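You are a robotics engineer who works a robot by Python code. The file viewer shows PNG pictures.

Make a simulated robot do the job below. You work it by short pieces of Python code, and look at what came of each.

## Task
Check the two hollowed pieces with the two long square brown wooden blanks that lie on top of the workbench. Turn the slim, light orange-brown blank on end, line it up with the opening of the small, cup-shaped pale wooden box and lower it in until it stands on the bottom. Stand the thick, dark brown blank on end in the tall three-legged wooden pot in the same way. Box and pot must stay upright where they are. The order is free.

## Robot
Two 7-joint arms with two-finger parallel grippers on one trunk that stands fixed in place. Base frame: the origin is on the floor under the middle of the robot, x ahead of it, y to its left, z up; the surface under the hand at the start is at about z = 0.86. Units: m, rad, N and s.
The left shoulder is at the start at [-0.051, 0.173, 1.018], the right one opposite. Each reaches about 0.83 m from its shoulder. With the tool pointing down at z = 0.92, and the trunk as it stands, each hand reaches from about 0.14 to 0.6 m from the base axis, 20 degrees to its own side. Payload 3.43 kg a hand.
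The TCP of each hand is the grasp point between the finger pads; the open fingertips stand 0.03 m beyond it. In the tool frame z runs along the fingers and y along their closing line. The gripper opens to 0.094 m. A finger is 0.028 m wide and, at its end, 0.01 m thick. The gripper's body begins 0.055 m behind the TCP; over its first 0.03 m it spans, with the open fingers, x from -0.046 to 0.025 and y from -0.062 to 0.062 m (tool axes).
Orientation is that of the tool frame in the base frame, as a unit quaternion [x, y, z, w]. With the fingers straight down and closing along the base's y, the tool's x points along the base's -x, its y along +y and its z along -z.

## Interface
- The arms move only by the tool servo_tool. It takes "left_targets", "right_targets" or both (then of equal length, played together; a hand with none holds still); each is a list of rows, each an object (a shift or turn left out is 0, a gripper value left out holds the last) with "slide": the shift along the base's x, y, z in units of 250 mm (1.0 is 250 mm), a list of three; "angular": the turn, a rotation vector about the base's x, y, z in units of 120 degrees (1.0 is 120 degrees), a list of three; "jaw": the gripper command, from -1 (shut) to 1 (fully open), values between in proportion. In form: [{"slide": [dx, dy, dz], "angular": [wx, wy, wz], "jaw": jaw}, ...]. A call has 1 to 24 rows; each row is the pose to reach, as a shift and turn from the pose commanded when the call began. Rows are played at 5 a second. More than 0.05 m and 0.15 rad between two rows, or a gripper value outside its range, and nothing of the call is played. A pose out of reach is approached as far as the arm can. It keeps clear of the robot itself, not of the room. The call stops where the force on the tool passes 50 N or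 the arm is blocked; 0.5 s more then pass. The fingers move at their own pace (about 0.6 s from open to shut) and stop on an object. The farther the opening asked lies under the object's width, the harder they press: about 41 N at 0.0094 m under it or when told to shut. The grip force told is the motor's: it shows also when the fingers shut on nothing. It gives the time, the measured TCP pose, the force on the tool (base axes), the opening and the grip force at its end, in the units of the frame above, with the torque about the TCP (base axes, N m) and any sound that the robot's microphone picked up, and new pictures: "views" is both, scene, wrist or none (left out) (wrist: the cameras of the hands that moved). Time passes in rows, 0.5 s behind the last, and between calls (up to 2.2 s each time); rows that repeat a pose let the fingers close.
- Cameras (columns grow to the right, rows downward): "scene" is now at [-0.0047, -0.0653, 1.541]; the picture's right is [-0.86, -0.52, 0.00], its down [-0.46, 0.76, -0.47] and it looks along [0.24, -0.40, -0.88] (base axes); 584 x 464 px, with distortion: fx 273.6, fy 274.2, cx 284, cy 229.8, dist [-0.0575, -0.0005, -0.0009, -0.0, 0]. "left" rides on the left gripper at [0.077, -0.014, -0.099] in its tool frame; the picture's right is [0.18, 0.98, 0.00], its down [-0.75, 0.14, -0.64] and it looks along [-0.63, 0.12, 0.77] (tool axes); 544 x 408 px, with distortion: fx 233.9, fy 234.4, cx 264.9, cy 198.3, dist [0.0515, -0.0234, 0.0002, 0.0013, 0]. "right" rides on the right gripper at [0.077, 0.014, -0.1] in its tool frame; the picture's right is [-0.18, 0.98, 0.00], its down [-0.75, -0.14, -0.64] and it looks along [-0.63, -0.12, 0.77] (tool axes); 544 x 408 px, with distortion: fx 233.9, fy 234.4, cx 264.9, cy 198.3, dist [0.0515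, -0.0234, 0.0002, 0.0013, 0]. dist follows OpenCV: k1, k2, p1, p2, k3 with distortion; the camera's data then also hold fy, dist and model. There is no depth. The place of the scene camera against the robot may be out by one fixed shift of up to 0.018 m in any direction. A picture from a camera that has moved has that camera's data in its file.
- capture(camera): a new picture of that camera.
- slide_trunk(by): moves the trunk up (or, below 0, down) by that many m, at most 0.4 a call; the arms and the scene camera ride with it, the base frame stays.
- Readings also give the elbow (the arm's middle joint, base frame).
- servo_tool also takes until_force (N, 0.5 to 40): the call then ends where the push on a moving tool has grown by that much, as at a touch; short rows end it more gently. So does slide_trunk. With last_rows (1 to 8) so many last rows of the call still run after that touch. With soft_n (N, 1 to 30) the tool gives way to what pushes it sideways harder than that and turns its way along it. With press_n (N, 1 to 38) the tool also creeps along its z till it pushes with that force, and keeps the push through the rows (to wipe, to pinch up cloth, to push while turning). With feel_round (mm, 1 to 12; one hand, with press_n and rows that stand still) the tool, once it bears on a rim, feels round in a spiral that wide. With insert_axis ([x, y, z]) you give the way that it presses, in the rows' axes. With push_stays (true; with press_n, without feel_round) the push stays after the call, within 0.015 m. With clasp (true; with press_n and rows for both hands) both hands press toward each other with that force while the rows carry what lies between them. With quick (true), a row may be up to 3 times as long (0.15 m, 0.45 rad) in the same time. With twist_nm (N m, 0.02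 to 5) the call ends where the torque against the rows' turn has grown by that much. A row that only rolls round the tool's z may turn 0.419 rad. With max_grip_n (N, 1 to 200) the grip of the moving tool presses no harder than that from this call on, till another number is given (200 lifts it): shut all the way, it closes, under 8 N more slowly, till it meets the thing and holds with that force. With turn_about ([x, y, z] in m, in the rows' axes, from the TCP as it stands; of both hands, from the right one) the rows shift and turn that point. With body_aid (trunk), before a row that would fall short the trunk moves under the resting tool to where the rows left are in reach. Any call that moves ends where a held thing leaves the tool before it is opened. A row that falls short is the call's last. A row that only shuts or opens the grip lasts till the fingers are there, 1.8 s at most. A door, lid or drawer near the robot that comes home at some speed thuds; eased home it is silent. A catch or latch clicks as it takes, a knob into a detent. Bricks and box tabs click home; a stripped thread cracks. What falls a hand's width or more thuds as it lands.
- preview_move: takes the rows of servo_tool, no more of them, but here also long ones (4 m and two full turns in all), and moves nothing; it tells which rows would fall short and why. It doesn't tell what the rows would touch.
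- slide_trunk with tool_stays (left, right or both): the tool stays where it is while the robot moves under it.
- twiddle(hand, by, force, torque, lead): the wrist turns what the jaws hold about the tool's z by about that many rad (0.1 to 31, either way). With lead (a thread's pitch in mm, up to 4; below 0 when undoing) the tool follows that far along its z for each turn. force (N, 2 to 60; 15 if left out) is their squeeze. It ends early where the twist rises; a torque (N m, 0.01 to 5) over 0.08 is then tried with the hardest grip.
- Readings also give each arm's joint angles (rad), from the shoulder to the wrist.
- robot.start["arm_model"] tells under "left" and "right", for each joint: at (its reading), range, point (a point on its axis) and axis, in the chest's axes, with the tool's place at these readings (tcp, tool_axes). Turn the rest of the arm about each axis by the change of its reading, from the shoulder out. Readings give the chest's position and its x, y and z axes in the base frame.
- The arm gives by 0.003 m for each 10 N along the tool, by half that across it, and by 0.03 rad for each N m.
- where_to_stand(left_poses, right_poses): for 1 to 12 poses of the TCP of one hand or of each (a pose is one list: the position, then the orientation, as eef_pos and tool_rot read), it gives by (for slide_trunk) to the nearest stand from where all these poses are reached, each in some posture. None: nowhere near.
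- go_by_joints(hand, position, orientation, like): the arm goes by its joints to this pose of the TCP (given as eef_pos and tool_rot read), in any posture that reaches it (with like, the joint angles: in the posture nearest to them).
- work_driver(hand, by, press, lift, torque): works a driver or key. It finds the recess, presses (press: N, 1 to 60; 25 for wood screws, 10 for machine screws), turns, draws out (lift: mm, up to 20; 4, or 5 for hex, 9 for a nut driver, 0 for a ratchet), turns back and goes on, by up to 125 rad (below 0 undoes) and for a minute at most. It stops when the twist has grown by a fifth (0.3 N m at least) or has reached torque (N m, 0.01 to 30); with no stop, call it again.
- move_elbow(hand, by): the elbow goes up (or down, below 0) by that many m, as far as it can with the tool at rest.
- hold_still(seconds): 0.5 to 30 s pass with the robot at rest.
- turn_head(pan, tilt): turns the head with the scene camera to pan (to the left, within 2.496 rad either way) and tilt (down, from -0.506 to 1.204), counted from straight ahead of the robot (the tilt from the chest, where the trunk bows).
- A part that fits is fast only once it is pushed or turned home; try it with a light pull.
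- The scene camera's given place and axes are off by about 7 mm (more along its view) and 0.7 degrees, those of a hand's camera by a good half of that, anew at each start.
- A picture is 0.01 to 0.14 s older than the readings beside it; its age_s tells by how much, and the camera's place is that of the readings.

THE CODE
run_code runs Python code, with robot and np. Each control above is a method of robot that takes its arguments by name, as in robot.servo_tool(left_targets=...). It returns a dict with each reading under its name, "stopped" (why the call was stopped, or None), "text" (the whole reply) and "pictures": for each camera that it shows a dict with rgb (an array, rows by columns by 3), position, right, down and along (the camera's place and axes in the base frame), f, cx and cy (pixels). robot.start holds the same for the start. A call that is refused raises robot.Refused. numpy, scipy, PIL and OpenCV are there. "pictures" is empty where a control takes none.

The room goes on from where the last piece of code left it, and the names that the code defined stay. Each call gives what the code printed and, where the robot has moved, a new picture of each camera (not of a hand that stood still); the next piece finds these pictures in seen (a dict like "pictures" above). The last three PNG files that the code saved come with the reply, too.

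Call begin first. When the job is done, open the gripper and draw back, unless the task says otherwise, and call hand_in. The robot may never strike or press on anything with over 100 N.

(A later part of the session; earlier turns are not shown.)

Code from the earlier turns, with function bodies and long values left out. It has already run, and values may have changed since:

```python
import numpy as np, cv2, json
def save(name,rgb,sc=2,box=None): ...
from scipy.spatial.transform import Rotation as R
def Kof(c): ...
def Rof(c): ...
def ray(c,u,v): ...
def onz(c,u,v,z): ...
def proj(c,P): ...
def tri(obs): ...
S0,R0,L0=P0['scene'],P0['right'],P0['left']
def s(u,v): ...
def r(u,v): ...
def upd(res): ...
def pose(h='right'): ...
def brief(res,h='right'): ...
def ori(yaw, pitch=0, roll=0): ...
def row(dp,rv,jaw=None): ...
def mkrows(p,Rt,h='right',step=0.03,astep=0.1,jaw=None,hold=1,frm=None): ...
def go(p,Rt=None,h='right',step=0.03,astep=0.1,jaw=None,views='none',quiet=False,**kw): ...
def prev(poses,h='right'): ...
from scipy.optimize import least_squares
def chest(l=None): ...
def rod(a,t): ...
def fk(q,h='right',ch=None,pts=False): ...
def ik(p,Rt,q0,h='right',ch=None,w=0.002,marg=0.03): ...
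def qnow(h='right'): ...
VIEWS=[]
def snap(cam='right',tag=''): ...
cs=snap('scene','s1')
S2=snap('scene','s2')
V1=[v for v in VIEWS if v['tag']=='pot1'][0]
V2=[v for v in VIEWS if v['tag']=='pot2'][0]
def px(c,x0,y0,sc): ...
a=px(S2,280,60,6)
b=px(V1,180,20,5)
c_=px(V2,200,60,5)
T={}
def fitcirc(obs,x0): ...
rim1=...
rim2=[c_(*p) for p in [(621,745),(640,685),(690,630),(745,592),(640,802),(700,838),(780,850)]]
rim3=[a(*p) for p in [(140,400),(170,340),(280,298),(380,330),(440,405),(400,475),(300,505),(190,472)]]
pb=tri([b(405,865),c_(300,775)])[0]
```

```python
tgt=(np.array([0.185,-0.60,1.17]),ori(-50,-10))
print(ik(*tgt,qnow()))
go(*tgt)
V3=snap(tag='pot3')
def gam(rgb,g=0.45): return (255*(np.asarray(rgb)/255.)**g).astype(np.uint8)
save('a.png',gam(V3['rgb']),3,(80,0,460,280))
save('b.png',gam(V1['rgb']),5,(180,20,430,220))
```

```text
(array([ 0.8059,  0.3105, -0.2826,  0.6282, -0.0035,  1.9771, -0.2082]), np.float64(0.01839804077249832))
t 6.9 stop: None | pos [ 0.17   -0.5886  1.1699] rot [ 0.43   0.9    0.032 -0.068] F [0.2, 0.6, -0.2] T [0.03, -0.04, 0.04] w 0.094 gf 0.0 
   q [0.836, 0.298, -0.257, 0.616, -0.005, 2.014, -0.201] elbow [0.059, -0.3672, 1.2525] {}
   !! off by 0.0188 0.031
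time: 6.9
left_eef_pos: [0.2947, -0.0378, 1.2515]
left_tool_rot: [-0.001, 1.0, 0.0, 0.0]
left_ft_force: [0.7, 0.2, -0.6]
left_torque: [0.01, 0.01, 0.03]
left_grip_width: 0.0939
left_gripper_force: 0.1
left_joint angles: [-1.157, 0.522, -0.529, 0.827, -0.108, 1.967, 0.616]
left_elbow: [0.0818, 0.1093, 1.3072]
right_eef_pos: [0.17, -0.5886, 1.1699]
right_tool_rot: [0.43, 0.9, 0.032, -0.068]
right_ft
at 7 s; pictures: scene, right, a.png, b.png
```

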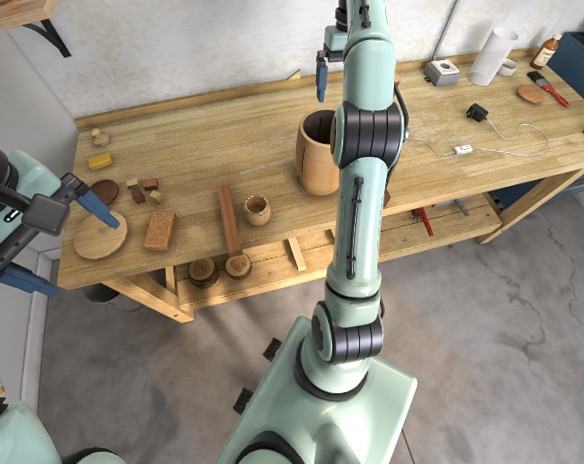

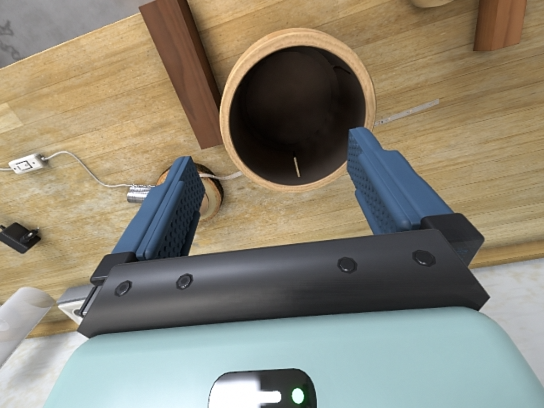

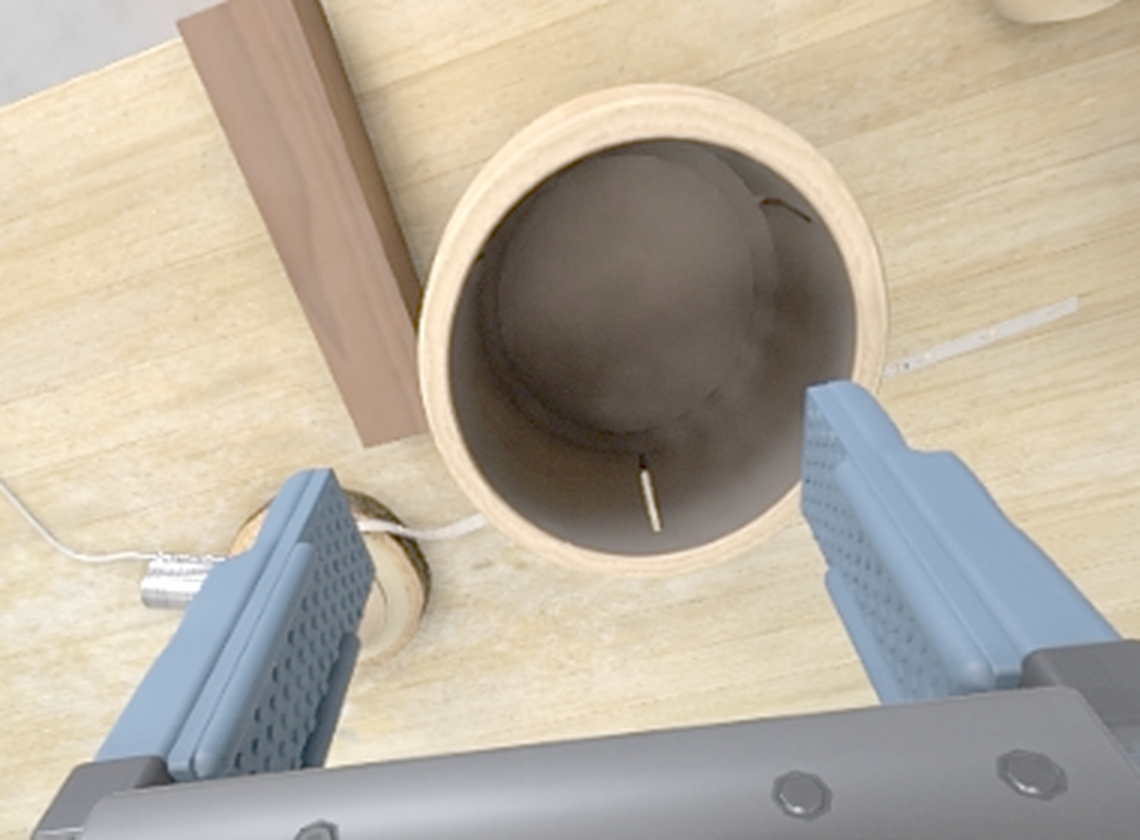

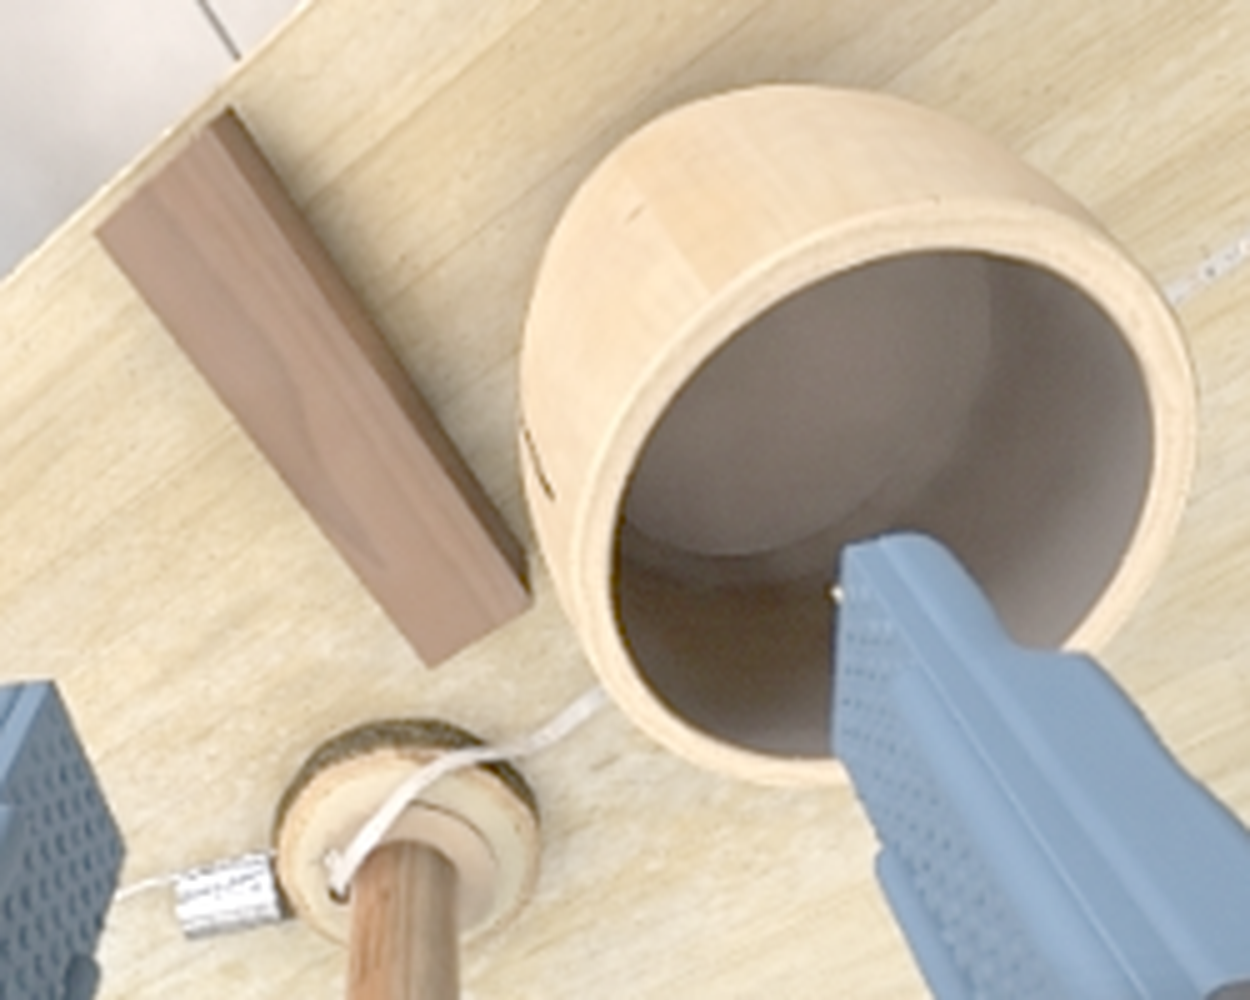

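```python
d=px(V3,80,0,3)
rim4=[d(*p) for p in [(449,360),(465,280),(520,200),(600,150),(670,137),(760,165),(830,235),(857,320),(790,490),(720,540),(640,555),(550,530),(480,460)]]
print('rim',fitcirc(rim1+rim2+rim4,[0.17,-0.56,1.05,0.05]))
fl1=[b(*p) for p in [(622,513),(680,547),(740,555),(820,535),(900,478),(960,405),(991,320),(987,265)]]
fl3=[d(*p) for p in [(497,300),(520,220),(575,168),(640,155),(710,185),(752,260),(745,340),(690,412),(620,432),(550,405),(510,355)]]
print('floor',fitcirc(fl1+fl3,[0.19,-0.57,0.9,0.05]))
go(np.array([0.17,-0.50,1.18]),ori(-48,5),quiet=True)
tgt=(np.array([0.30,-0.39,1.07]),ori(-45,-5))
print(ik(*tgt,qnow()))
go(np.array([0.29,-0.39,1.16]),ori(-45,0))
V4=snap(tag='cup1'); save('a.png',V4['rgb'],2)
```

```text
rim (array([ 0.1899, -0.5719,  1.0549,  0.0619]), np.float64(0.0022830700657750155))
floor (array([ 0.1877, -0.5671,  0.9535,  0.0556]), np.float64(0.005816172396689988))
(array([ 0.397 ,  0.0407,  0.0667,  1.5099, -0.2536,  1.4332,  0.4538]), np.float64(1.2286248188726175e-05))
t 10.0 stop: None | pos [ 0.2904 -0.3913  1.1601] rot [ 0.381  0.924 -0.002  0.001] F [-0.1, 0.3, 0.2] T [0.04, 0.04, 0.01] w 0.094 gf 0.0 
   q [0.44, -0.033, 0.192, 1.325, -0.298, 1.621, 0.464] elbow [0.0157, -0.2852, 1.3151] {}
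at 10 s; pictures: scene, right, a.png
```

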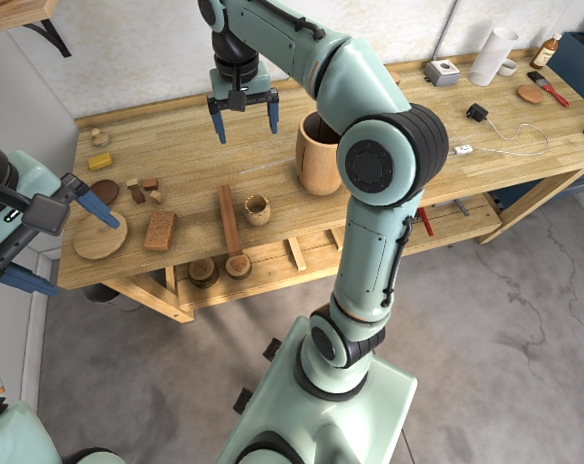

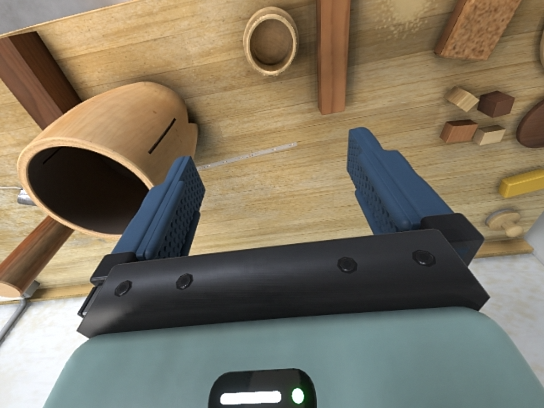

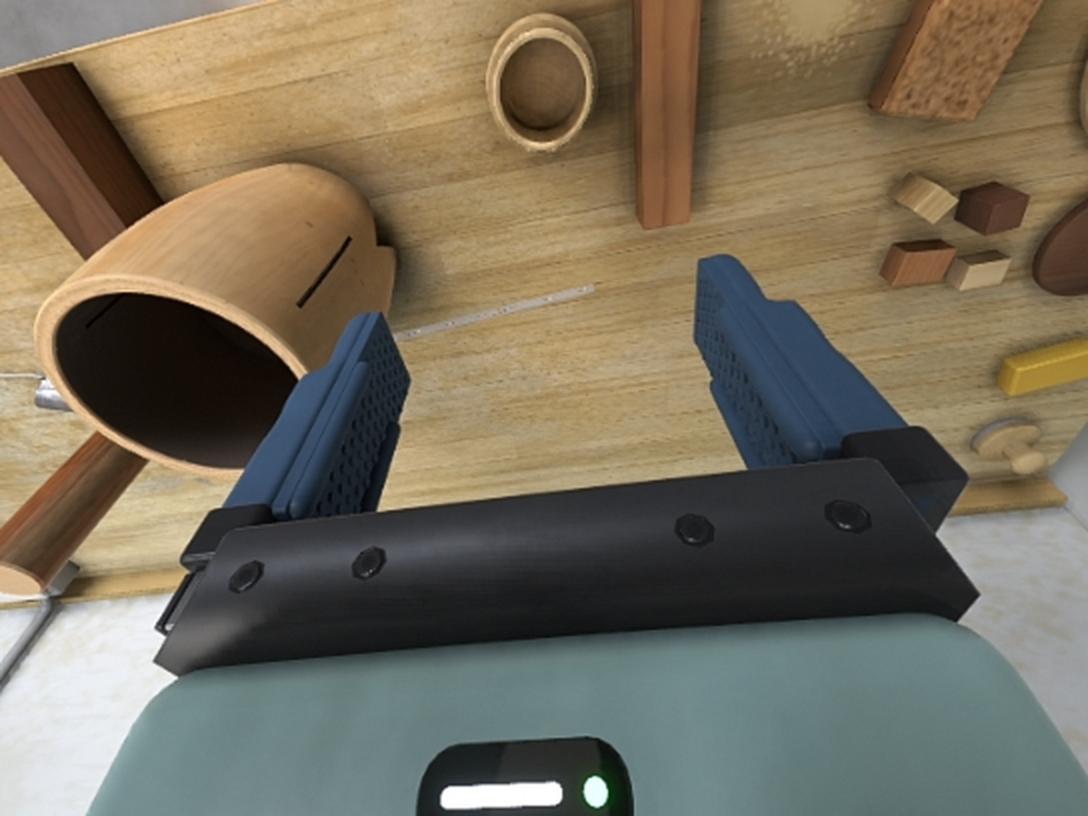

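```python
def sgo(p,Rt,**kw):
    q,e=ik(np.array(p,float),Rt,qnow(kw.get('h','right')),kw.get('h','right'))
    if e>0.002: raise Exception(f'unreachable {e} {q}')
    return go(np.array(p,float),Rt,**kw)
sgo([0.29,-0.37,1.02],ori(-45,-15))
V5=snap(tag='cup2'); save('a.png',V5['rgb'],4,(150,0,420,220))
sgo([0.25,-0.27,1.03],ori(-45,-10))
V6=snap(tag='cup3'); save('b.png',V6['rgb'],3,(50,0,420,260))
sgo([0.29,-0.27,1.03],ori(-80,-10))
V7=snap(tag='cup4'); save('c.png',V7['rgb'],3,(80,0,480,260))
```

```text
t 11.6 stop: None | pos [ 0.2874 -0.3694  1.0213] rot [ 0.379  0.916  0.052 -0.119] F [-0.3, -0.3, -0.5] T [-0.01, 0.02, -0.01] w 0.094 gf 0.0 
   q [0.485, 0.12, 0.126, 1.583, -0.187, 1.435, 0.443] elbow [0.0538, -0.3119, 1.295] {}
t 13.0 stop: None | pos [ 0.253  -0.2711  1.0286] rot [ 0.381  0.92   0.032 -0.085] F [0.0, -0.7, 0.0] T [0.0, 0.02, 0.01] w 0.094 gf 0.0 
   q [0.353, -0.096, 0.239, 1.934, -0.211, 1.285, 0.723] elbow [-0.0045, -0.2773, 1.3186] {}
   !! off by 0.0035 0.009
time: 13.0
left_eef_pos: [0.2949, -0.0378, 1.2515]
left_tool_rot: [-0.001, 1.0, 0.0, 0.0]
left_ft_force: [-0.2, -0.2, -0.6]
left_torque: [0.02, 0.01, -0.01]
left_grip_width: 0.0939
left_gripper_force: 0.0
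left_joint angles: [-1.157, 0.522, -0.527, 0.827, -0.108, 1.967, 0.616]
left_elbow: [0.0818, 0.1093, 1.3072]
right_eef_pos: [0.253, -0.2711, 1.0286]
right_tool_rot: [0.381, 0.92, 0.032, -0.085]
r
t 15.1 stop: None | pos [ 0.2905 -0.2693  1.0295] rot [ 0.642  0.762  0.056 -0.067] F [-0.9, 0.1, -0.3] T [0.0, -0.01, 0.0] w 0.094 gf 0.1 
   q [0.372, -0.045, 0.251, 1.859, -0.162, 1.211, 1.3] elbow [0.0122, -0.2833, 1.3164] {}
at 15 s; pictures: scene, right, a.png, b.png, c.png
```

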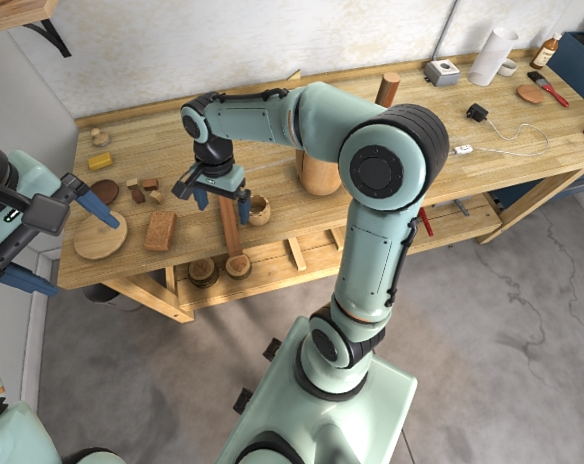

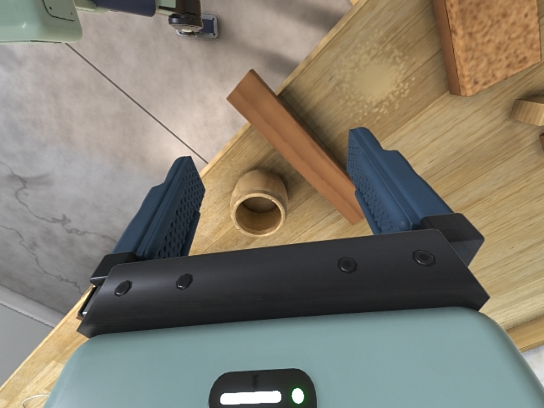

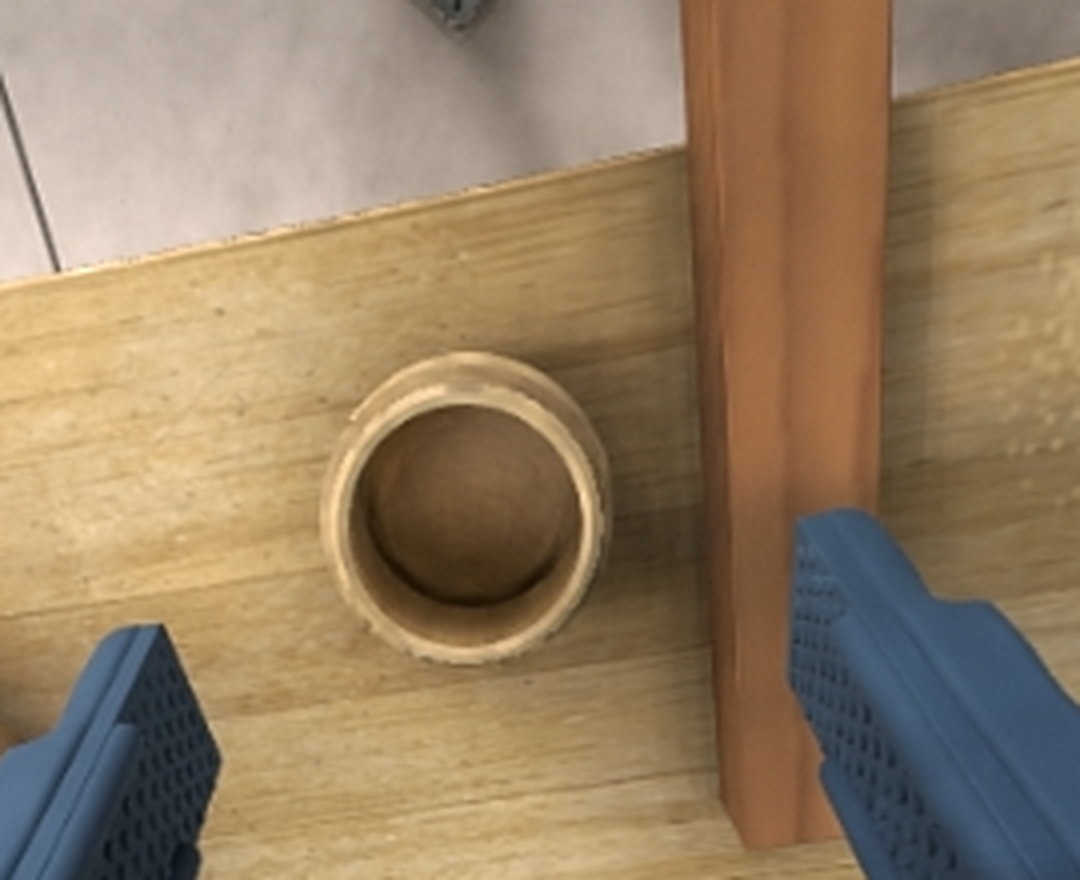

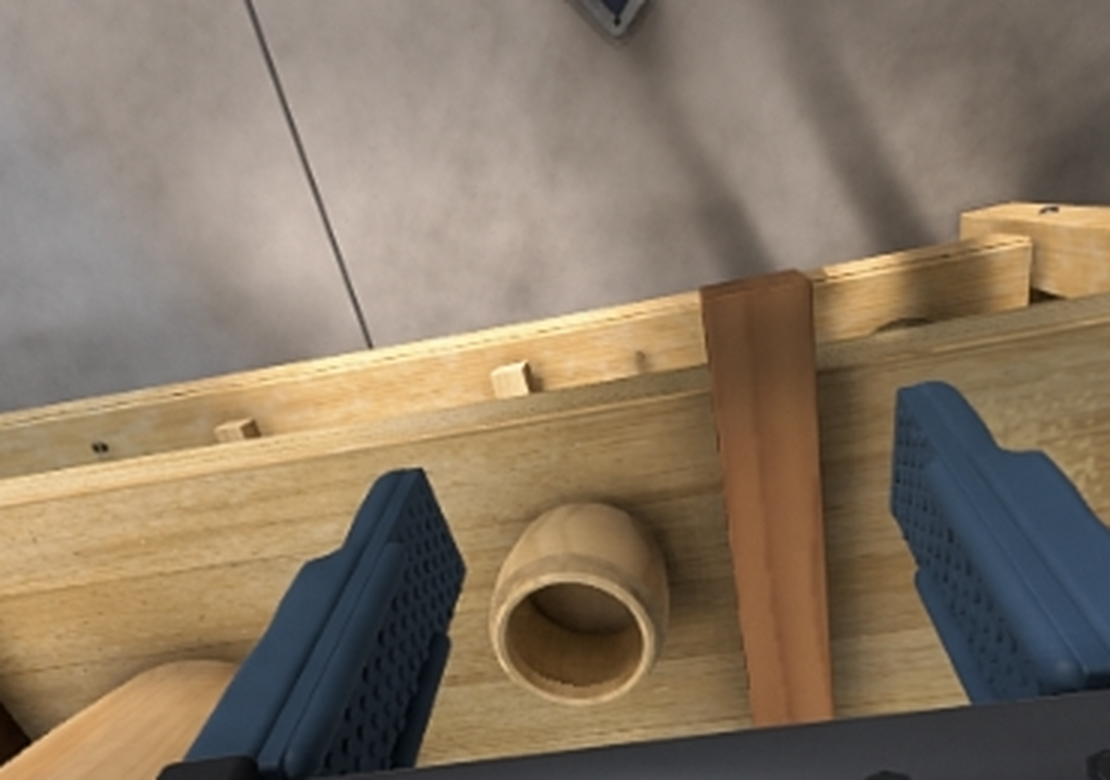

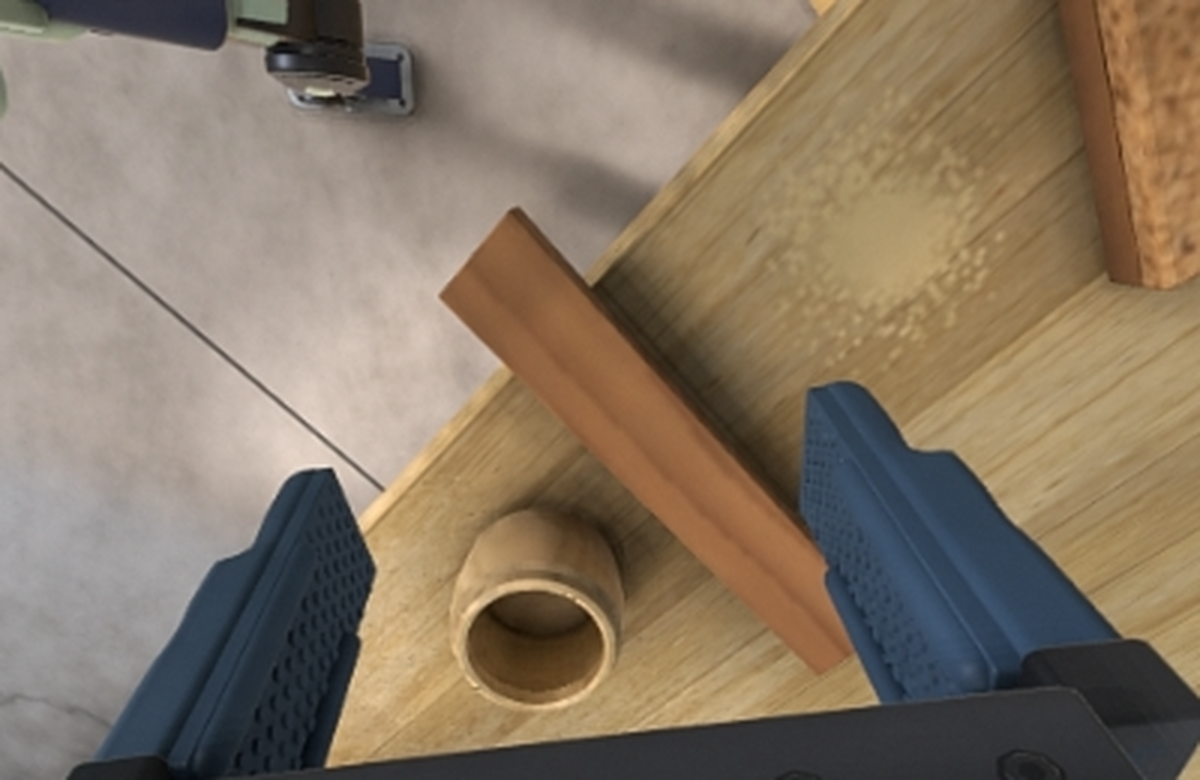

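```python
R0['tcp']=np.array(robot.start['right_eef_pos']);R0['rot']=R.from_quat(robot.start['right_tool_rot'])
RV=[R0,V1,V2,V3,V4,V5,V6,V7]
mask=np.full((408,544),255,np.uint8)
cv2.fillPoly(mask,[np.array([(0,408),(60,330),(85,255),(160,170),(180,148),(198,150),(212,190),(200,245),(362,225),(340,175),(342,122),(372,120),(410,150),(445,205),(490,215),(500,300),(544,350),(544,408)])],0)
sift=cv2.SIFT_create(contrastThreshold=0.015)
def feats(c):
    g=cv2.cvtColor(np.asarray(c['rgb']),cv2.COLOR_RGB2GRAY);g=cv2.resize(g,None,fx=2,fy=2,interpolation=cv2.INTER_CUBIC)
    k,d=sift.detectAndCompute(g,cv2.resize(mask,None,fx=2,fy=2,interpolation=cv2.INTER_NEAREST))
    return (np.array([x.pt for x in k])+0.25)/2-0.5+0.0,d
FT=[feats(c) for c in RV]
def und(c,uv): 
    p=cv2.undistortPoints(np.array(uv,float).reshape(-1,1,2),Kof(c),np.array(c['dist'],float))[:,0];p=np.c_[p,np.ones(len(p))];return p/np.linalg.norm(p,axis=1)[:,None]
def adj(c,x):
    Rc=Rof(c).T; return np.array(c['position'])+Rc@x[:3], Rc@R.from_rotvec(x[3:6]).as_matrix()
def epi(ci,cj,a,b,x):
    oi,Ri=adj(ci,x);oj,Rj=adj(cj,x);da=a@Ri.T;db=b@Rj.T;t=oj-oi;t=t/np.linalg.norm(t)
    n=np.cross(t,da);m=np.cross(t,db)
    return (n*db).sum(1)/np.sqrt((n*n).sum(1)+(m*m).sum(1))*234
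def matchall(RV,FT):
    M=[]
    for i in range(len(RV)):
        for j in range(i+1,len(RV)):
            ms=cv2.BFMatcher().knnMatch(FT[i][1],FT[j][1],k=2)
            g=[m for m,n in ms if m.distance<0.72*n.distance]
            if len(g)<5: continue
            a=und(RV[i],[FT[i][0][m.queryIdx] for m in g]);b=und(RV[j],[FT[j][0][m.trainIdx] for m in g])
            e=epi(RV[i],RV[j],a,b,np.zeros(6));k=np.abs(e)<5
            if k.sum()>=5: M.append((i,j,a[k],b[k]))
    return M
M=matchall(RV,FT);print([(i,j,len(a)) for i,j,a,b in M])
def res_(x): return np.concatenate([epi(RV[i],RV[j],a,b,x)*min(1,np.sqrt(30/len(a))) for i,j,a,b in M]+[x[:3]/0.003*0.5,x[3:]/0.005*0.5])
sol=least_squares(res_,np.zeros(6),loss='soft_l1',f_scale=0.4);X=sol.x
print(X,np.median(np.abs(res_(np.zeros(6)))),np.median(np.abs(sol.fun)))
print(np.sqrt(np.diag(np.linalg.inv(sol.jac.T@sol.jac)))*0.4)
```

```text
[(0, 1, 31), (0, 2, 23), (0, 3, 13), (0, 4, 126), (0, 5, 124), (0, 6, 61), (0, 7, 54), (1, 2, 445), (1, 3, 394), (1, 4, 45), (1, 5, 29), (1, 6, 9), (1, 7, 54), (2, 3, 168), (2, 4, 22), (2, 5, 28), (2, 6, 33), (2, 7, 31), (3, 4, 94), (3, 5, 69), (3, 7, 6), (4, 5, 393), (4, 6, 130), (4, 7, 54), (5, 6, 154), (5, 7, 181), (6, 7, 128)]
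[-0.0019 -0.0021  0.0048  0.0025  0.0053 -0.0083] 0.16857630168621715 0.11022806374154949
[0.0003 0.0003 0.0007 0.0009 0.0007 0.0003]
at 15 s; pictures: none, as the robot has not moved
```

```python
def fix(c):
    if c.get('fixed'): return c
    o,Rc=adj(c,X);c['raw']=(c['position'],c['right'],c['down'],c['along']);c['position']=o;c['right'],c['down'],c['along']=Rc.T;c['fixed']=True;return c
for c in RV: fix(c)
_snap=snap
def snap(cam='right',tag=''):
    c=_snap(cam,tag); return fix(c) if cam=='right' else c
e5=px(V5,150,0,4);e6=px(V6,50,0,3);e7=px(V7,80,0,3);e4=px(V4,0,0,2);e0=px(R0,0,0,3)
cr5=[e5(*p) for p in [(349,520),(365,458),(410,416),(460,403),(520,418),(565,462),(582,520),(567,580),(525,628),(465,647),(405,628),(365,580)]]
cr6=[e6(*p) for p in [(505,632),(525,597),(573,581),(622,597),(643,635),(622,672),(575,688),(525,672)]]
cr7=[e7(*p) for p in [(467,645),(487,606),(535,590),(583,607),(603,645),(583,683),(535,699),(487,682)]]
CUP=fitcirc(cr5+cr6+cr7,[0.28,-0.37,0.92,0.025]);print('cup',CUP)
print('rim',fitcirc(rim1+rim2+rim4,[0.17,-0.56,1.05,0.05]));print('floor',fitcirc(fl1+fl3,[0.19,-0.57,0.9,0.05]))
for nm,o in dict(nearR=[b(95,235),c_(138,243),d(177,21)],nearL=[b(211,127),c_(270,177)],farR=[b(430,668),c_(368,629),d(364,448)],farL=[b(532,603),c_(474,586)],nearLbot=[b(231,104),c_(274,118)]).items():
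    print(nm,tri(o)); T[nm]=tri(o)[0]
SL={}
for nm,o in dict(nearR=[e6(702,301),e7(439,295),e0(868,192)],nearL=[e6(811,282),e7(509,213),e0(903,217)],farR=[e5(746,850),e7(820,675),e4(645,230),e0(677,457)],farL=[e4(690,222),e0(716,480)],farRbot=[e5(720,797),e4(637,217)]).items():
    print(nm,tri(o)); SL[nm]=tri(o)[0]
save('a.png',V6['rgb'],8,(260,70,350,160));save('b.png',V7['rgb'],8,(210,55,310,155));save('c.png',V5['rgb'],8,(220,75,320,175))
```

```text
cup (array([ 0.2754, -0.3609,  0.9103,  0.0261]), np.float64(0.0033295717074882034))
rim (array([ 0.1888, -0.5719,  1.0499,  0.0616]), np.float64(0.0025398502039417417))
floor (array([ 0.1867, -0.5674,  0.9465,  0.0559]), np.float64(0.006106041431066869))
nearR (array([-0.0262, -0.5725,  0.9035]), [array([ 0.2, -0.9]), array([-0.6,  0.7]), array([0.5, 0.2])])
nearL (array([ 0.0081, -0.5386,  0.9015]), [array([ 0.3, -0.3]), array([-0.3,  0.2])])
farR (array([ 0.105 , -0.7055,  0.9005]), [array([ 0.1, -0. ]), array([-0.5,  0.4]), array([ 0.7, -0.4])])
farL (array([ 0.1404, -0.6722,  0.8956]), [array([ 0.5, -0.4]), array([-0.5,  0.3])])
nearLbot (array([ 0.0081, -0.5377,  0.8542]), [array([ 0.5, -0.5]), array([-0.6,  0.4])])
nearR (array([ 0.2468, -0.2369,  0.9059]), [array([4.4, 1.8]), array([-1.9, -0.6]), array([-1.2, -1.6])])
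nearL (array([ 0.2689, -0.2159,  0.8892]), [array([-0.4,  0.5]), array([-0.1, -0.8]), array([-0. ,  0.1])])
farR (array([ 0.3962, -0.3899,  0.8868]), [array([-0.1, -0.6]), array([0.3, 0. ]), array([-0.3, -0.3]), array([-0.1,  0.4])])
farL (array([ 0.4226, -0.367 ,  0.8817]), [array([-0.6, -0.1]), array([0.3, 0.3])])
farRbot (array([ 0.4068, -0.3951,  0.8295]), [array([-0., -0.]), array([0., 0.])])
at 15 s; pictures: a.png, b.png, c.png
```

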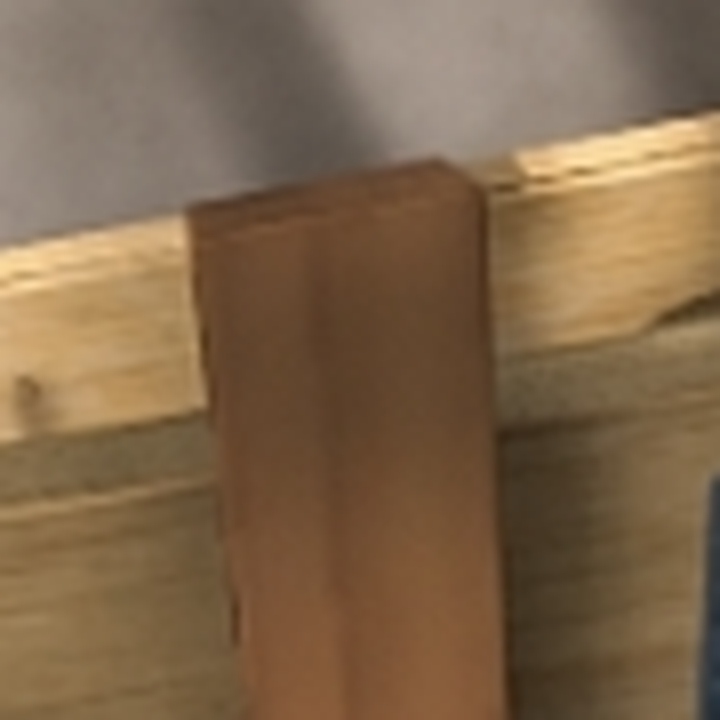

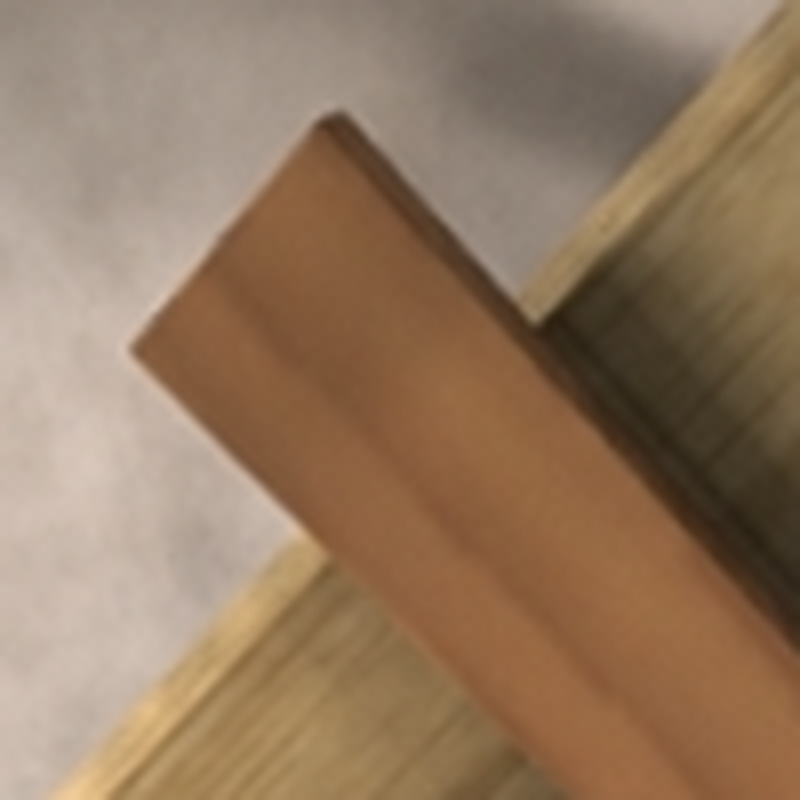

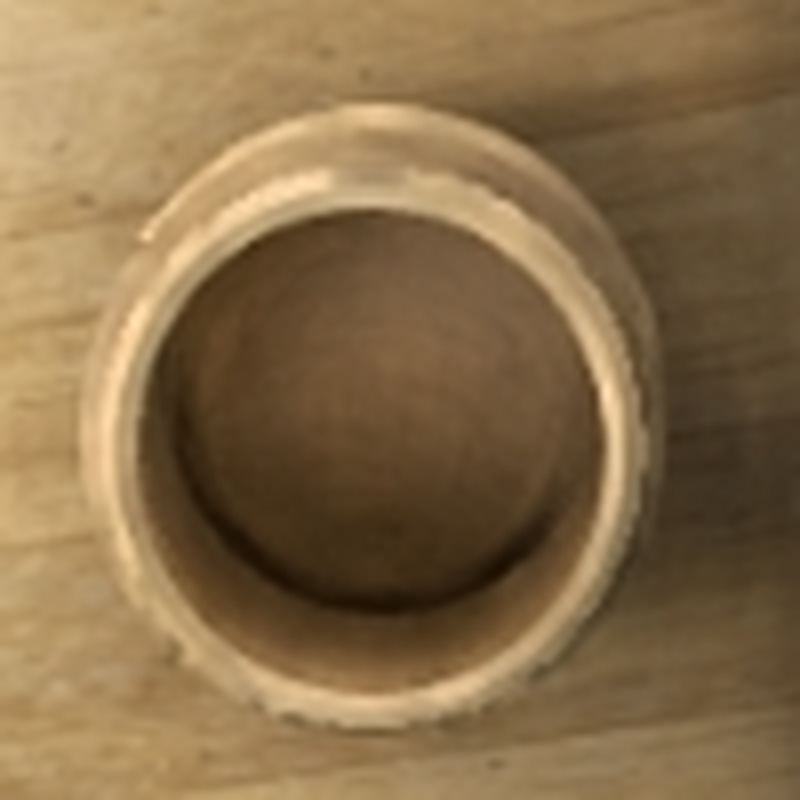

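```python
def fitz(obs,z):
    P=np.array([onz(*o,z)[:2] for o in obs]);A=np.c_[2*P,np.ones(len(P))];s_=np.linalg.lstsq(A,(P**2).sum(1),rcond=None)[0]
    r_=np.sqrt(s_[2]+s_[:2]@s_[:2]);return np.r_[s_[:2],r_],np.round((np.linalg.norm(P-s_[:2],axis=1)-r_)*1000,1)
for z in (0.90,0.91,0.92,0.93):
    print(z);[print('  ',*fitz(o,z)) for o in (cr5,cr6,cr7)]
# bench height from matches
Z=[]
for i,j,a_,b_ in M:
    oi,Ri=np.array(RV[i]['position']),Rof(RV[i]).T;oj,Rj=np.array(RV[j]['position']),Rof(RV[j]).T
    zz=[]
    for u,v in zip(a_@Ri.T,b_@Rj.T):
        t=np.linalg.lstsq(np.c_[u,-v],oj-oi,rcond=None)[0];zz.append((oi+t[0]*u)[2])
    zz=np.array(zz);zz=zz[np.abs(zz-0.855)<0.02]
    if len(zz)>15: print(i,j,len(zz),np.median(zz).round(4),zz.std().round(4),'base',np.linalg.norm(oi-oj).round(3))
```

```text
0.9
   [ 0.2767 -0.3624  0.0281] [-0.1  0.4  0.2 -0.  -0.1 -0.   0.1 -0.4  0.   0.6  0.1 -0.7]
   [ 0.2769 -0.3663  0.0264] [ 1.  -1.  -1.1  0.7  1.4 -1.1 -1.1  1. ]
   [ 0.2748 -0.3691  0.0269] [ 0.6 -0.4 -0.4  0.2  0.7 -0.4 -0.5  0.2]
0.91
   [ 0.276  -0.3609  0.0269] [-0.1  0.4  0.2 -0.  -0.1 -0.   0.1 -0.3  0.   0.5  0.1 -0.7]
   [ 0.2745 -0.36    0.0253] [ 1.  -1.  -1.   0.7  1.3 -1.1 -1.1  1. ]
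   [ 0.2755 -0.3623  0.0258] [ 0.6 -0.4 -0.4  0.2  0.6 -0.4 -0.4  0.2]
0.92
   [ 0.2754 -0.3593  0.0257] [-0.1  0.3  0.2 -0.  -0.1 -0.   0.1 -0.3  0.   0.5  0.1 -0.6]
   [ 0.272  -0.3538  0.0242] [ 0.9 -0.9 -1.   0.7  1.2 -1.  -1.   0.9]
   [ 0.2762 -0.3555  0.0246] [ 0.6 -0.4 -0.4  0.2  0.6 -0.4 -0.4  0.2]
0.93
   [ 0.2748 -0.3578  0.0245] [-0.1  0.3  0.2 -0.  -0.1 -0.   0.1 -0.3  0.   0.5  0.1 -0.6]
   [ 0.2696 -0.3475  0.023 ] [ 0.9 -0.9 -0.9  0.6  1.2 -1.  -1.   0.9]
   [ 0.2769 -0.3487  0.0235] [ 0.5 -0.4 -0.4  0.2  0.6 -0.4 -0.4  0.2]
0 1 29 0.8529 0.004 base 0.24
0 2 21 0.8542 0.0019 base 0.249
0 4 99 0.852 0.0053 base 0.141
0 5 112 0.8559 0.0039 base 0.244
0 6 39 0.8537 0.0041 base 0.221
0 7 49 0.8529 0.0053 base 0.25
1 2 376 0.8517 0.0039 base 0.132
1 3 376 0.8529 0.0036 base 0.107
1 4 37 0.8519 0.0011 base 0.243
1 5 29 0.8539 0.0017 base 0.313
2 3 159 0.8517 0.0025 base 0.218
2 4 20 0.8531 0.0016 base 0.285
2 5 28 0.8551 0.0013 base 0.335
3 4 88 0.8527 0.0021 base 0.23
3 5 69 0.8538 0.0015 base 0.279
4 5 358 0.8606 0.0033 base 0.122
4 6 82 0.8533 0.0043 base 0.163
4 7 45 0.8531 0.0017 base 0.174
5 6 128 0.8534 0.0023 base 0.115
5 7 151 0.8561 0.0019 base 0.121
6 7 34 0.8518 0.0087 base 0.073
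at 15 s; pictures: none, as the robot has not moved
```

```python
f6=px(V6,260,70,8);f7=px(V7,210,55,8)
def corner(x,sg):
    a_=np.array([np.cos(x[2]),np.sin(x[2]),0]);l=np.array([-a_[1],a_[0],0])
    return np.array([x[0],x[1],x[5]+x[4]/2])+a_*sg[0]*x[3]/2+l*sg[1]*x[4]/2+np.array([0,0,sg[2]*x[4]/2])
def fitbox(obs,x0):
    f=lambda x:np.concatenate([proj(o[0],corner(x,sg))[0]-o[1:] for sg,o in obs]+[[(x[5]-0.853)/0.002]])
    s_=least_squares(f,x0);return s_.x,np.round(s_.fun,1)
obsS=[((-1,-1,1),f7(130,348)),((-1,1,1),f7(322,120)),((-1,1,-1),f7(343,110)),((-1,-1,-1),f6(188,208)),((-1,-1,1),f6(210,243)),((-1,1,1),f6(486,196)),((-1,1,-1),f6(440,157)),
 ((1,-1,1),e5(746,850)),((1,-1,1),e7(820,675)),((1,-1,1),e4(645,230)),((1,1,1),e4(690,222)),((1,1,1),e0(716,480)),((1,-1,-1),e5(720,797)),((1,-1,-1),e4(637,217)),((-1,1,1),e0(903,217))]
XS,rs=fitbox(obsS,[0.33,-0.3,-0.8,0.21,0.032,0.853]);print(XS,np.degrees(XS[2]),rs)
obsT=[((-1,-1,1),b(95,235)),((-1,-1,1),c_(138,243)),((-1,-1,1),d(177,21)),((-1,1,1),b(211,127)),((-1,1,1),c_(270,177)),((1,-1,1),b(430,668)),((1,-1,1),c_(368,629)),((1,-1,1),d(364,448)),((1,1,1),b(532,603)),((1,1,1),c_(474,586)),((-1,1,-1),b(231,104)),((-1,1,-1),c_(274,118)),((-1,-1,-1),c_(148,180)),((-1,-1,1),e4(0,77))][:-1]
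XT,rs=fitbox(obsT,[0.06,-0.62,-0.8,0.19,0.048,0.853]);print(XT,np.degrees(XT[2]),rs)
print('edge',onz(*e5(0,290),0.853),onz(*e5(1080,62),0.853),onz(*c_(0,238),0.853),onz(*c_(450,3),0.853))
```

```text
[ 0.3328 -0.3027 -0.7851  0.2136  0.0338  0.8533] -44.98096554066755 [ 0.5 -0.6 -0.1 -0.5  0.1 -0.2  0.4  0.5 -1.3  0.2 -0.4 -0.5  0.1  0.9 -0.1 -0.2  0.5  0.3 -0.4 -0.  -0.5 -0.1  0.1  0.6  0.3  0.6 -0.1 -1.1  0.2
 -0.1  0.1]
[ 0.0562 -0.6213 -0.7869  0.1859  0.0491  0.8528] -45.087520846767 [ 0.  -0.9 -0.9  0.3  0.6  0.4  0.3 -0.6 -0.3  0.  -0.1 -0.2 -0.6  0.5  0.4 -0.8  0.4 -0.2 -0.2  1.2  0.5 -0.3 -0.7  0.3 -0.3  0.7 -0.1]
edge [ 0.1445 -0.392   0.853 ] [ 0.3346 -0.2019  0.853 ] [-0.0723 -0.6092  0.853 ] [ 0.0515 -0.4862  0.853 ]
at 15 s; pictures: none, as the robot has not moved
```

```python
A=np.array([1,-1,0])/np.sqrt(2);Lx=np.array([1,1,0])/np.sqrt(2);EZ=np.array([0,0,1.])
def al(a,l,z): return A*a+Lx*l+EZ*z
def toal(p): return np.array([p@A,p@Lx,p[2]])
FL=R.from_euler('z',180,degrees=True)
rng_=np.random.default_rng(0)
def iks(p,Rt,n=12,h='right'):
    out=[]
    for k in range(n):
        q0=qnow(h) if k==0 else qnow(h)+rng_.normal(0,1.0,7)
        q,e=ik(p,Rt,q0,h,w=0.0005)
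        if e<0.003: out.append(q)
    return out
for th in (45,60):
  for nm,p in (('thick',al(0.426,-0.3996,0.887)),('slim',al(0.38,0.0213,0.886))):
    for fl in (0,1):
        Rt=ori(-45,th)*(FL if fl else R.identity())
        q,e=ik(p,Rt,qnow());print(nm,th,fl,q,round(e,4),'elbow',fk(q,pts=True)[2][3])
for nm,p in (('pot hi',np.array([0.189,-0.572,1.23])),('pot lo',np.array([0.189,-0.572,1.09])),('cup hi',np.array([0.2755,-0.361,1.11])),('cup lo',np.array([0.2755,-0.361,1.03]))):
    for yw,pt in ((-60,30),(-45,-30),(45,-30),(-135,-30),(90,-30),(-170,-30)):
        q,e=ik(p,ori(yw,pt),qnow());print(nm,yw,pt,q,round(e,4))
```

```text
thick 45 0 [-0.1779 -0.6055 -1.5881  2.3292 -1.007  -0.174   0.0436] 0.0001 elbow [-0.1941 -0.3267  1.2639]
thick 45 1 [-0.2337 -0.3605 -1.7668  2.3285  1.8605  0.4165  0.4222] 0.0002 elbow [-0.1242 -0.3331  1.2894]
slim 45 0 [ 0.314   0.2791  0.5119  2.5356 -1.8939  1.0977  2.5239] 0.0179 elbow [ 0.103  -0.2946  1.2761]
slim 45 1 [ 0.08    0.2544  0.2586  2.5356  1.25   -1.0314  2.5499] 0.0178 elbow [ 0.1007 -0.2765  1.2852]
thick 60 0 [ 1.4462  0.2402 -0.3367  2.3963 -1.0803 -1.1776  0.3418] 0.0001 elbow [-0.0158 -0.3803  1.2642]
thick 60 1 [-0.3345 -0.5288 -1.9188  2.3957  2.0941  0.6799  0.0052] 0.0002 elbow [-0.172  -0.3489  1.2609]
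slim 60 0 [ 0.2205  0.5216  0.4776  2.5356 -2.0528  1.5297  2.7441] 0.0335 elbow [ 0.1664 -0.2865  1.2304]
slim 60 1 [-0.0166  0.4806  0.219   2.5356  1.1102 -1.4159  2.803 ] 0.0334 elbow [ 0.1615 -0.2549  1.2492]
pot hi -60 30 [ 0.4776 -0.2533 -0.2294  1.3246 -0.3606  1.2177  0.2518] 0.0
pot hi -45 -30 [ 0.07    0.2371 -1.109   0.936  -0.0021  1.9771 -0.3769] 0.1069
pot hi 45 -30 [ 0.631   0.1396  0.0984  0.8253 -0.8031  1.8857 -1.6269] 0.0001
pot hi -135 -30 [1.8074 0.3474 1.2214 0.6378 0.0097 1.9771 1.584 ] 0.0218
pot hi 90 -30 [ 0.3577 -0.1641 -0.2035  1.2455 -0.6644  1.4151 -2.2462] 0.0001
pot hi -170 -30 [ 0.9835  0.0342 -0.2772  0.9168  0.5551  1.7231  1.8052] 0.0001
pot lo -60 30 [ 0.4934 -0.2682 -0.3112  1.8029 -0.4172  0.7522  0.3527] 0.0
pot lo -45 -30 [ 0.5884  0.3964 -0.541   0.8879 -0.0051  1.9771 -0.3056] 0.0279
pot lo 45 -30 [ 0.6751  0.0548  0.0313  1.4234 -0.7252  1.4433 -1.346 ] 0.0001
pot lo -135 -30 [ 1.1164  0.1866 -0.1192  1.1472  0.497   1.6774  1.0989] 0.0
pot lo 90 -30 [ 0.3465 -0.1898 -0.3125  1.7339 -0.7531  0.9965 -2.0054] 0.0001
pot lo -170 -30 [ 0.903  -0.028  -0.3225  1.4818  0.5421  1.2759  1.5656] 0.0
cup hi -60 30 [ 0.4153 -0.3281  0.3321  1.9905 -0.7355  1.0476  1.1758] 0.0
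cup hi -45 -30 [ 0.5536  0.1931  0.2443  1.2326 -0.1055  1.956   0.4675] 0.0
cup hi 45 -30 [ 0.3234  0.0829  0.353   1.5409 -0.7378  1.7945 -0.751 ] 0.0
cup hi -135 -30 [ 0.5431 -0.2246 -0.0302  1.7477  0.3106  1.2474  1.6264] 0.0
cup hi 90 -30 [ 0.196  -0.1484  0.2467  1.8448 -0.8557  1.4092 -1.376 ] 0.0001
cup hi -170 -30 [ 0.6876 -0.3921  0.148   1.9497  0.2475  0.9214  2.23  ] 0.0
cup lo -60 30 [ 0.4502 -0.2537  0.314   2.1883 -0.9001  0.8335  1.3886] 0.0
cup lo -45 -30 [ 0.5972  0.2234  0.2269  1.4441 -0.1167  1.7117  0.431 ] 0.0
cup lo 45 -30 [ 0.3745  0.1317  0.3361  1.7329 -0.7511  1.5759 -0.6393] 0.0
cup lo -135 -30 [ 0.5764 -0.1591 -0.0572  1.9373  0.3694  1.0268  1.4707] 0.0
cup lo 90 -30 [ 0.2742 -0.0855  0.2516  2.0361 -0.9318  1.1982 -1.2134] 0.0001
cup lo -170 -30 [ 0.6729 -0.315   0.0992  2.1451  0.3161  0.6671  2.0916] 0.0
at 15 s; pictures: none, as the robot has not moved
```

```python
for th in (45,60):
    q,e=ik(al(0.38,0.0213,0.886),ori(-45,th),qnow('left'),'left');print('L slim',th,q,round(e,4),'elbow',fk(q,'left',pts=True)[2][3])
for nm,p in (('cup hi',np.array([0.2755,-0.361,1.12])),('cup lo',np.array([0.2755,-0.361,1.03]))):
    for yw,pt in ((-45,-30),(0,-30),(45,-30),(70,-30),(-100,-30),(-135,-30),(-160,-30)):
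        q,e=ik(p,ori(yw,pt),qnow('left'),'left');print(nm,yw,pt,q,round(e,4))
for th in (35,45,55,65):
    for fl in (0,1):
        Rt=ori(-45,th)*(FL if fl else R.identity())
        print(th,fl)
        for q in iks(al(0.426,-0.3996,0.887),Rt,6): print('   ',q.round(2),fk(q,pts=True)[2][3].round(2))
```

```text
L slim 45 [-1.4602  0.9407 -0.6332  1.9819 -0.138  -0.2126  0.389 ] 0.0001 elbow [ 0.0335 -0.0251  1.2593]
L slim 60 [-1.5162  1.0383 -0.6801  2.1089  0.0475 -0.6372  0.3126] 0.0001 elbow [ 0.0178 -0.0502  1.2416]
cup hi -45 -30 [-1.1242  1.1981 -0.1473  0.4359  0.0015  1.9771  0.302 ] 0.144
cup hi 0 -30 [-1.0206  1.26   -0.1479  0.229   0.3244  1.9771  1.1205] 0.1013
cup hi 45 -30 [-1.0184  1.2318 -0.2548  0.2289  0.4608  1.7309  1.8033] 0.0398
cup hi 70 -30 [-1.0528  1.217  -0.2839  0.2326  0.3935  1.6004  2.198 ] 0.0077
cup hi -100 -30 [-1.3309  1.3184 -0.7028  0.3316 -0.0023  1.9771 -0.8586] 0.1216
cup hi -135 -30 [-1.2801  1.3325 -0.0217  0.2275 -0.7652  1.9074 -1.3546] 0.0782
cup hi -160 -30 [-1.2931  1.3177 -0.0558  0.2291 -0.7339  1.7626 -1.7386] 0.0431
cup lo -45 -30 [-1.0861  1.3563 -0.1594  0.3435  0.0031  1.9771  0.277 ] 0.1137
cup lo 0 -30 [-0.989   1.3805 -0.1775  0.2286  0.3231  1.9071  1.0536] 0.0749
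cup lo 45 -30 [-0.9711  1.356  -0.1954  0.2308  0.3982  1.6615  1.7413] 0.0127
cup lo 70 -30 [-1.1345  1.1014 -0.4307  0.7969  0.5411  1.2439  1.9769] 0.0
cup lo -100 -30 [-1.2572  1.4625 -0.6065  0.236  -0.0379  1.9771 -0.7946] 0.0939
cup lo -135 -30 [-1.2661  1.4572 -0.222   0.2283 -0.5424  1.8242 -1.307 ] 0.0518
cup lo -160 -30 [-1.2819  1.4489 -0.2754  0.2295 -0.5016  1.6809 -1.6931] 0.0161
35 0
    [-0.23 -0.83 -1.4   2.26 -1.39  0.33  0.4 ] [-0.25 -0.33  1.22]
    [ 1.58  0.06 -0.06  2.26 -1.6  -0.58  0.93] [-0.02 -0.33  1.3 ]
    [ 0.95  0.07 -0.71  2.26 -1.58 -0.63  0.93] [-0.   -0.33  1.3 ]
    [-0.44 -1.44 -1.12  2.26 -1.69  1.    0.44] [-0.32 -0.35  1.05]
    [ 1.99  0.06  0.36  2.26 -1.61 -0.56  0.93] [-0.02 -0.33  1.3 ]
    [-0.26 -0.95 -1.35  2.26 -1.48  0.45  0.45] [-0.27 -0.33  1.2 ]
35 1
    [ 1.16  0.06 -0.49  2.26  1.56  0.61  0.93] [-0.01 -0.33  1.3 ]
    [-0.18 -0.51 -1.54  2.26  0.37  0.08  1.91] [-0.17 -0.33  1.28]
    [1.87 0.06 0.24 2.26 1.54 0.57 0.93] [-0.02 -0.33  1.3 ]
    [ 1.22  0.06 -0.43  2.26  1.55  0.61  0.93] [-0.01 -0.33  1.3 ]
    [-0.18 -0.59 -1.5   2.26 -0.63  0.1   2.88] [-0.19 -0.33  1.27]
    [-0.19 -0.31 -1.67  2.26 -1.83 -0.26 -2.1 ] [-0.11 -0.33  1.3 ]
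45 0
    [-0.18 -0.61 -1.59  2.33 -1.01 -0.17  0.04] [-0.19 -0.33  1.26]
    [ 1.74  0.1   0.05  2.33 -1.3  -0.76  0.59] [-0.02 -0.34  1.29]
    [ 1.12  0.12 -0.6   2.33 -1.3  -0.83  0.62] [-0.   -0.35  1.29]
    [ 1.48  0.1  -0.22  2.33  1.84  0.79 -2.54] [-0.02 -0.34  1.29]
    [-0.3  -1.32 -1.27  2.33 -1.84  0.61  0.56] [-0.33 -0.32  1.1 ]
45 1
    [-0.24 -0.36 -1.77  2.33  1.86  0.42  0.42] [-0.12 -0.33  1.29]
    [-2.02 -0.12  2.54  2.33  1.85  0.83  0.62] [-0.   -0.35  1.29]
    [ 2.22  0.12  0.56  2.33 -1.3  -0.7  -2.57] [-0.04 -0.34  1.29]
    [-0.18 -0.72 -1.53  2.33 -0.34 -0.09  2.47] [-0.22 -0.32  1.25]
55 0
    [-0.21 -0.71 -1.67  2.38 -0.87 -0.37 -0.22] [-0.22 -0.33  1.24]
    [-0.2  -0.86 -1.59  2.38 -0.55 -0.26 -0.61] [-0.26 -0.32  1.21]
    [-0.27 -1.44 -1.32  2.38 -2.12  0.5   0.69] [-0.34 -0.3   1.06]
    [-0.25 -0.57 -1.77  2.38 -1.02 -0.49 -0.01] [-0.19 -0.34  1.26]
    [-0.2  -0.89 -1.57  2.38 -0.46 -0.25 -0.71] [-0.27 -0.32  1.21]
55 1
    [-0.31 -0.46 -1.88  2.38  2.06  0.6   0.12] [-0.15 -0.34  1.27]
    [-0.21 -1.11 -1.47  2.38  0.46 -0.25  1.41] [-0.31 -0.31  1.16]
    [ 1.12  0.22 -0.67  2.38  2.01  1.11  0.45] [ 0.01 -0.37  1.27]
    [-0.2  -0.91 -1.56  2.38 -0.39 -0.24  2.35] [-0.27 -0.32  1.2 ]
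    [-0.22 -1.16 -1.45  2.38 -2.55  0.27 -1.89] [-0.31 -0.31  1.15]
65 0
    [ 1.5   0.3  -0.3   2.41 -1.04 -1.3   0.28] [-0.02 -0.39  1.25]
    [-1.92 -0.34  2.54  2.41 -1.02 -1.39  0.33] [ 0.01 -0.4   1.24]
    [ 1.2   0.34 -0.63  2.41 -1.02 -1.4   0.34] [ 0.01 -0.4   1.24]
65 1
    [-0.36 -0.61 -1.95  2.41  2.11  0.75 -0.09] [-0.19 -0.35  1.24]
    [-1.92 -0.34  2.54  2.4   2.12  1.39  0.33] [ 0.01 -0.4   1.24]
    [1.96 0.29 0.21 2.4  2.08 1.18 0.2 ] [-0.06 -0.39  1.26]
    [-0.49 -0.48 -2.13  2.41  2.08  0.89  0.02] [-0.15 -0.37  1.26]
    [-0.22 -1.05 -1.64  2.41 -0.66 -0.38  2.45] [-0.3  -0.32  1.17]
at 15 s; pictures: none, as the robot has not moved
```

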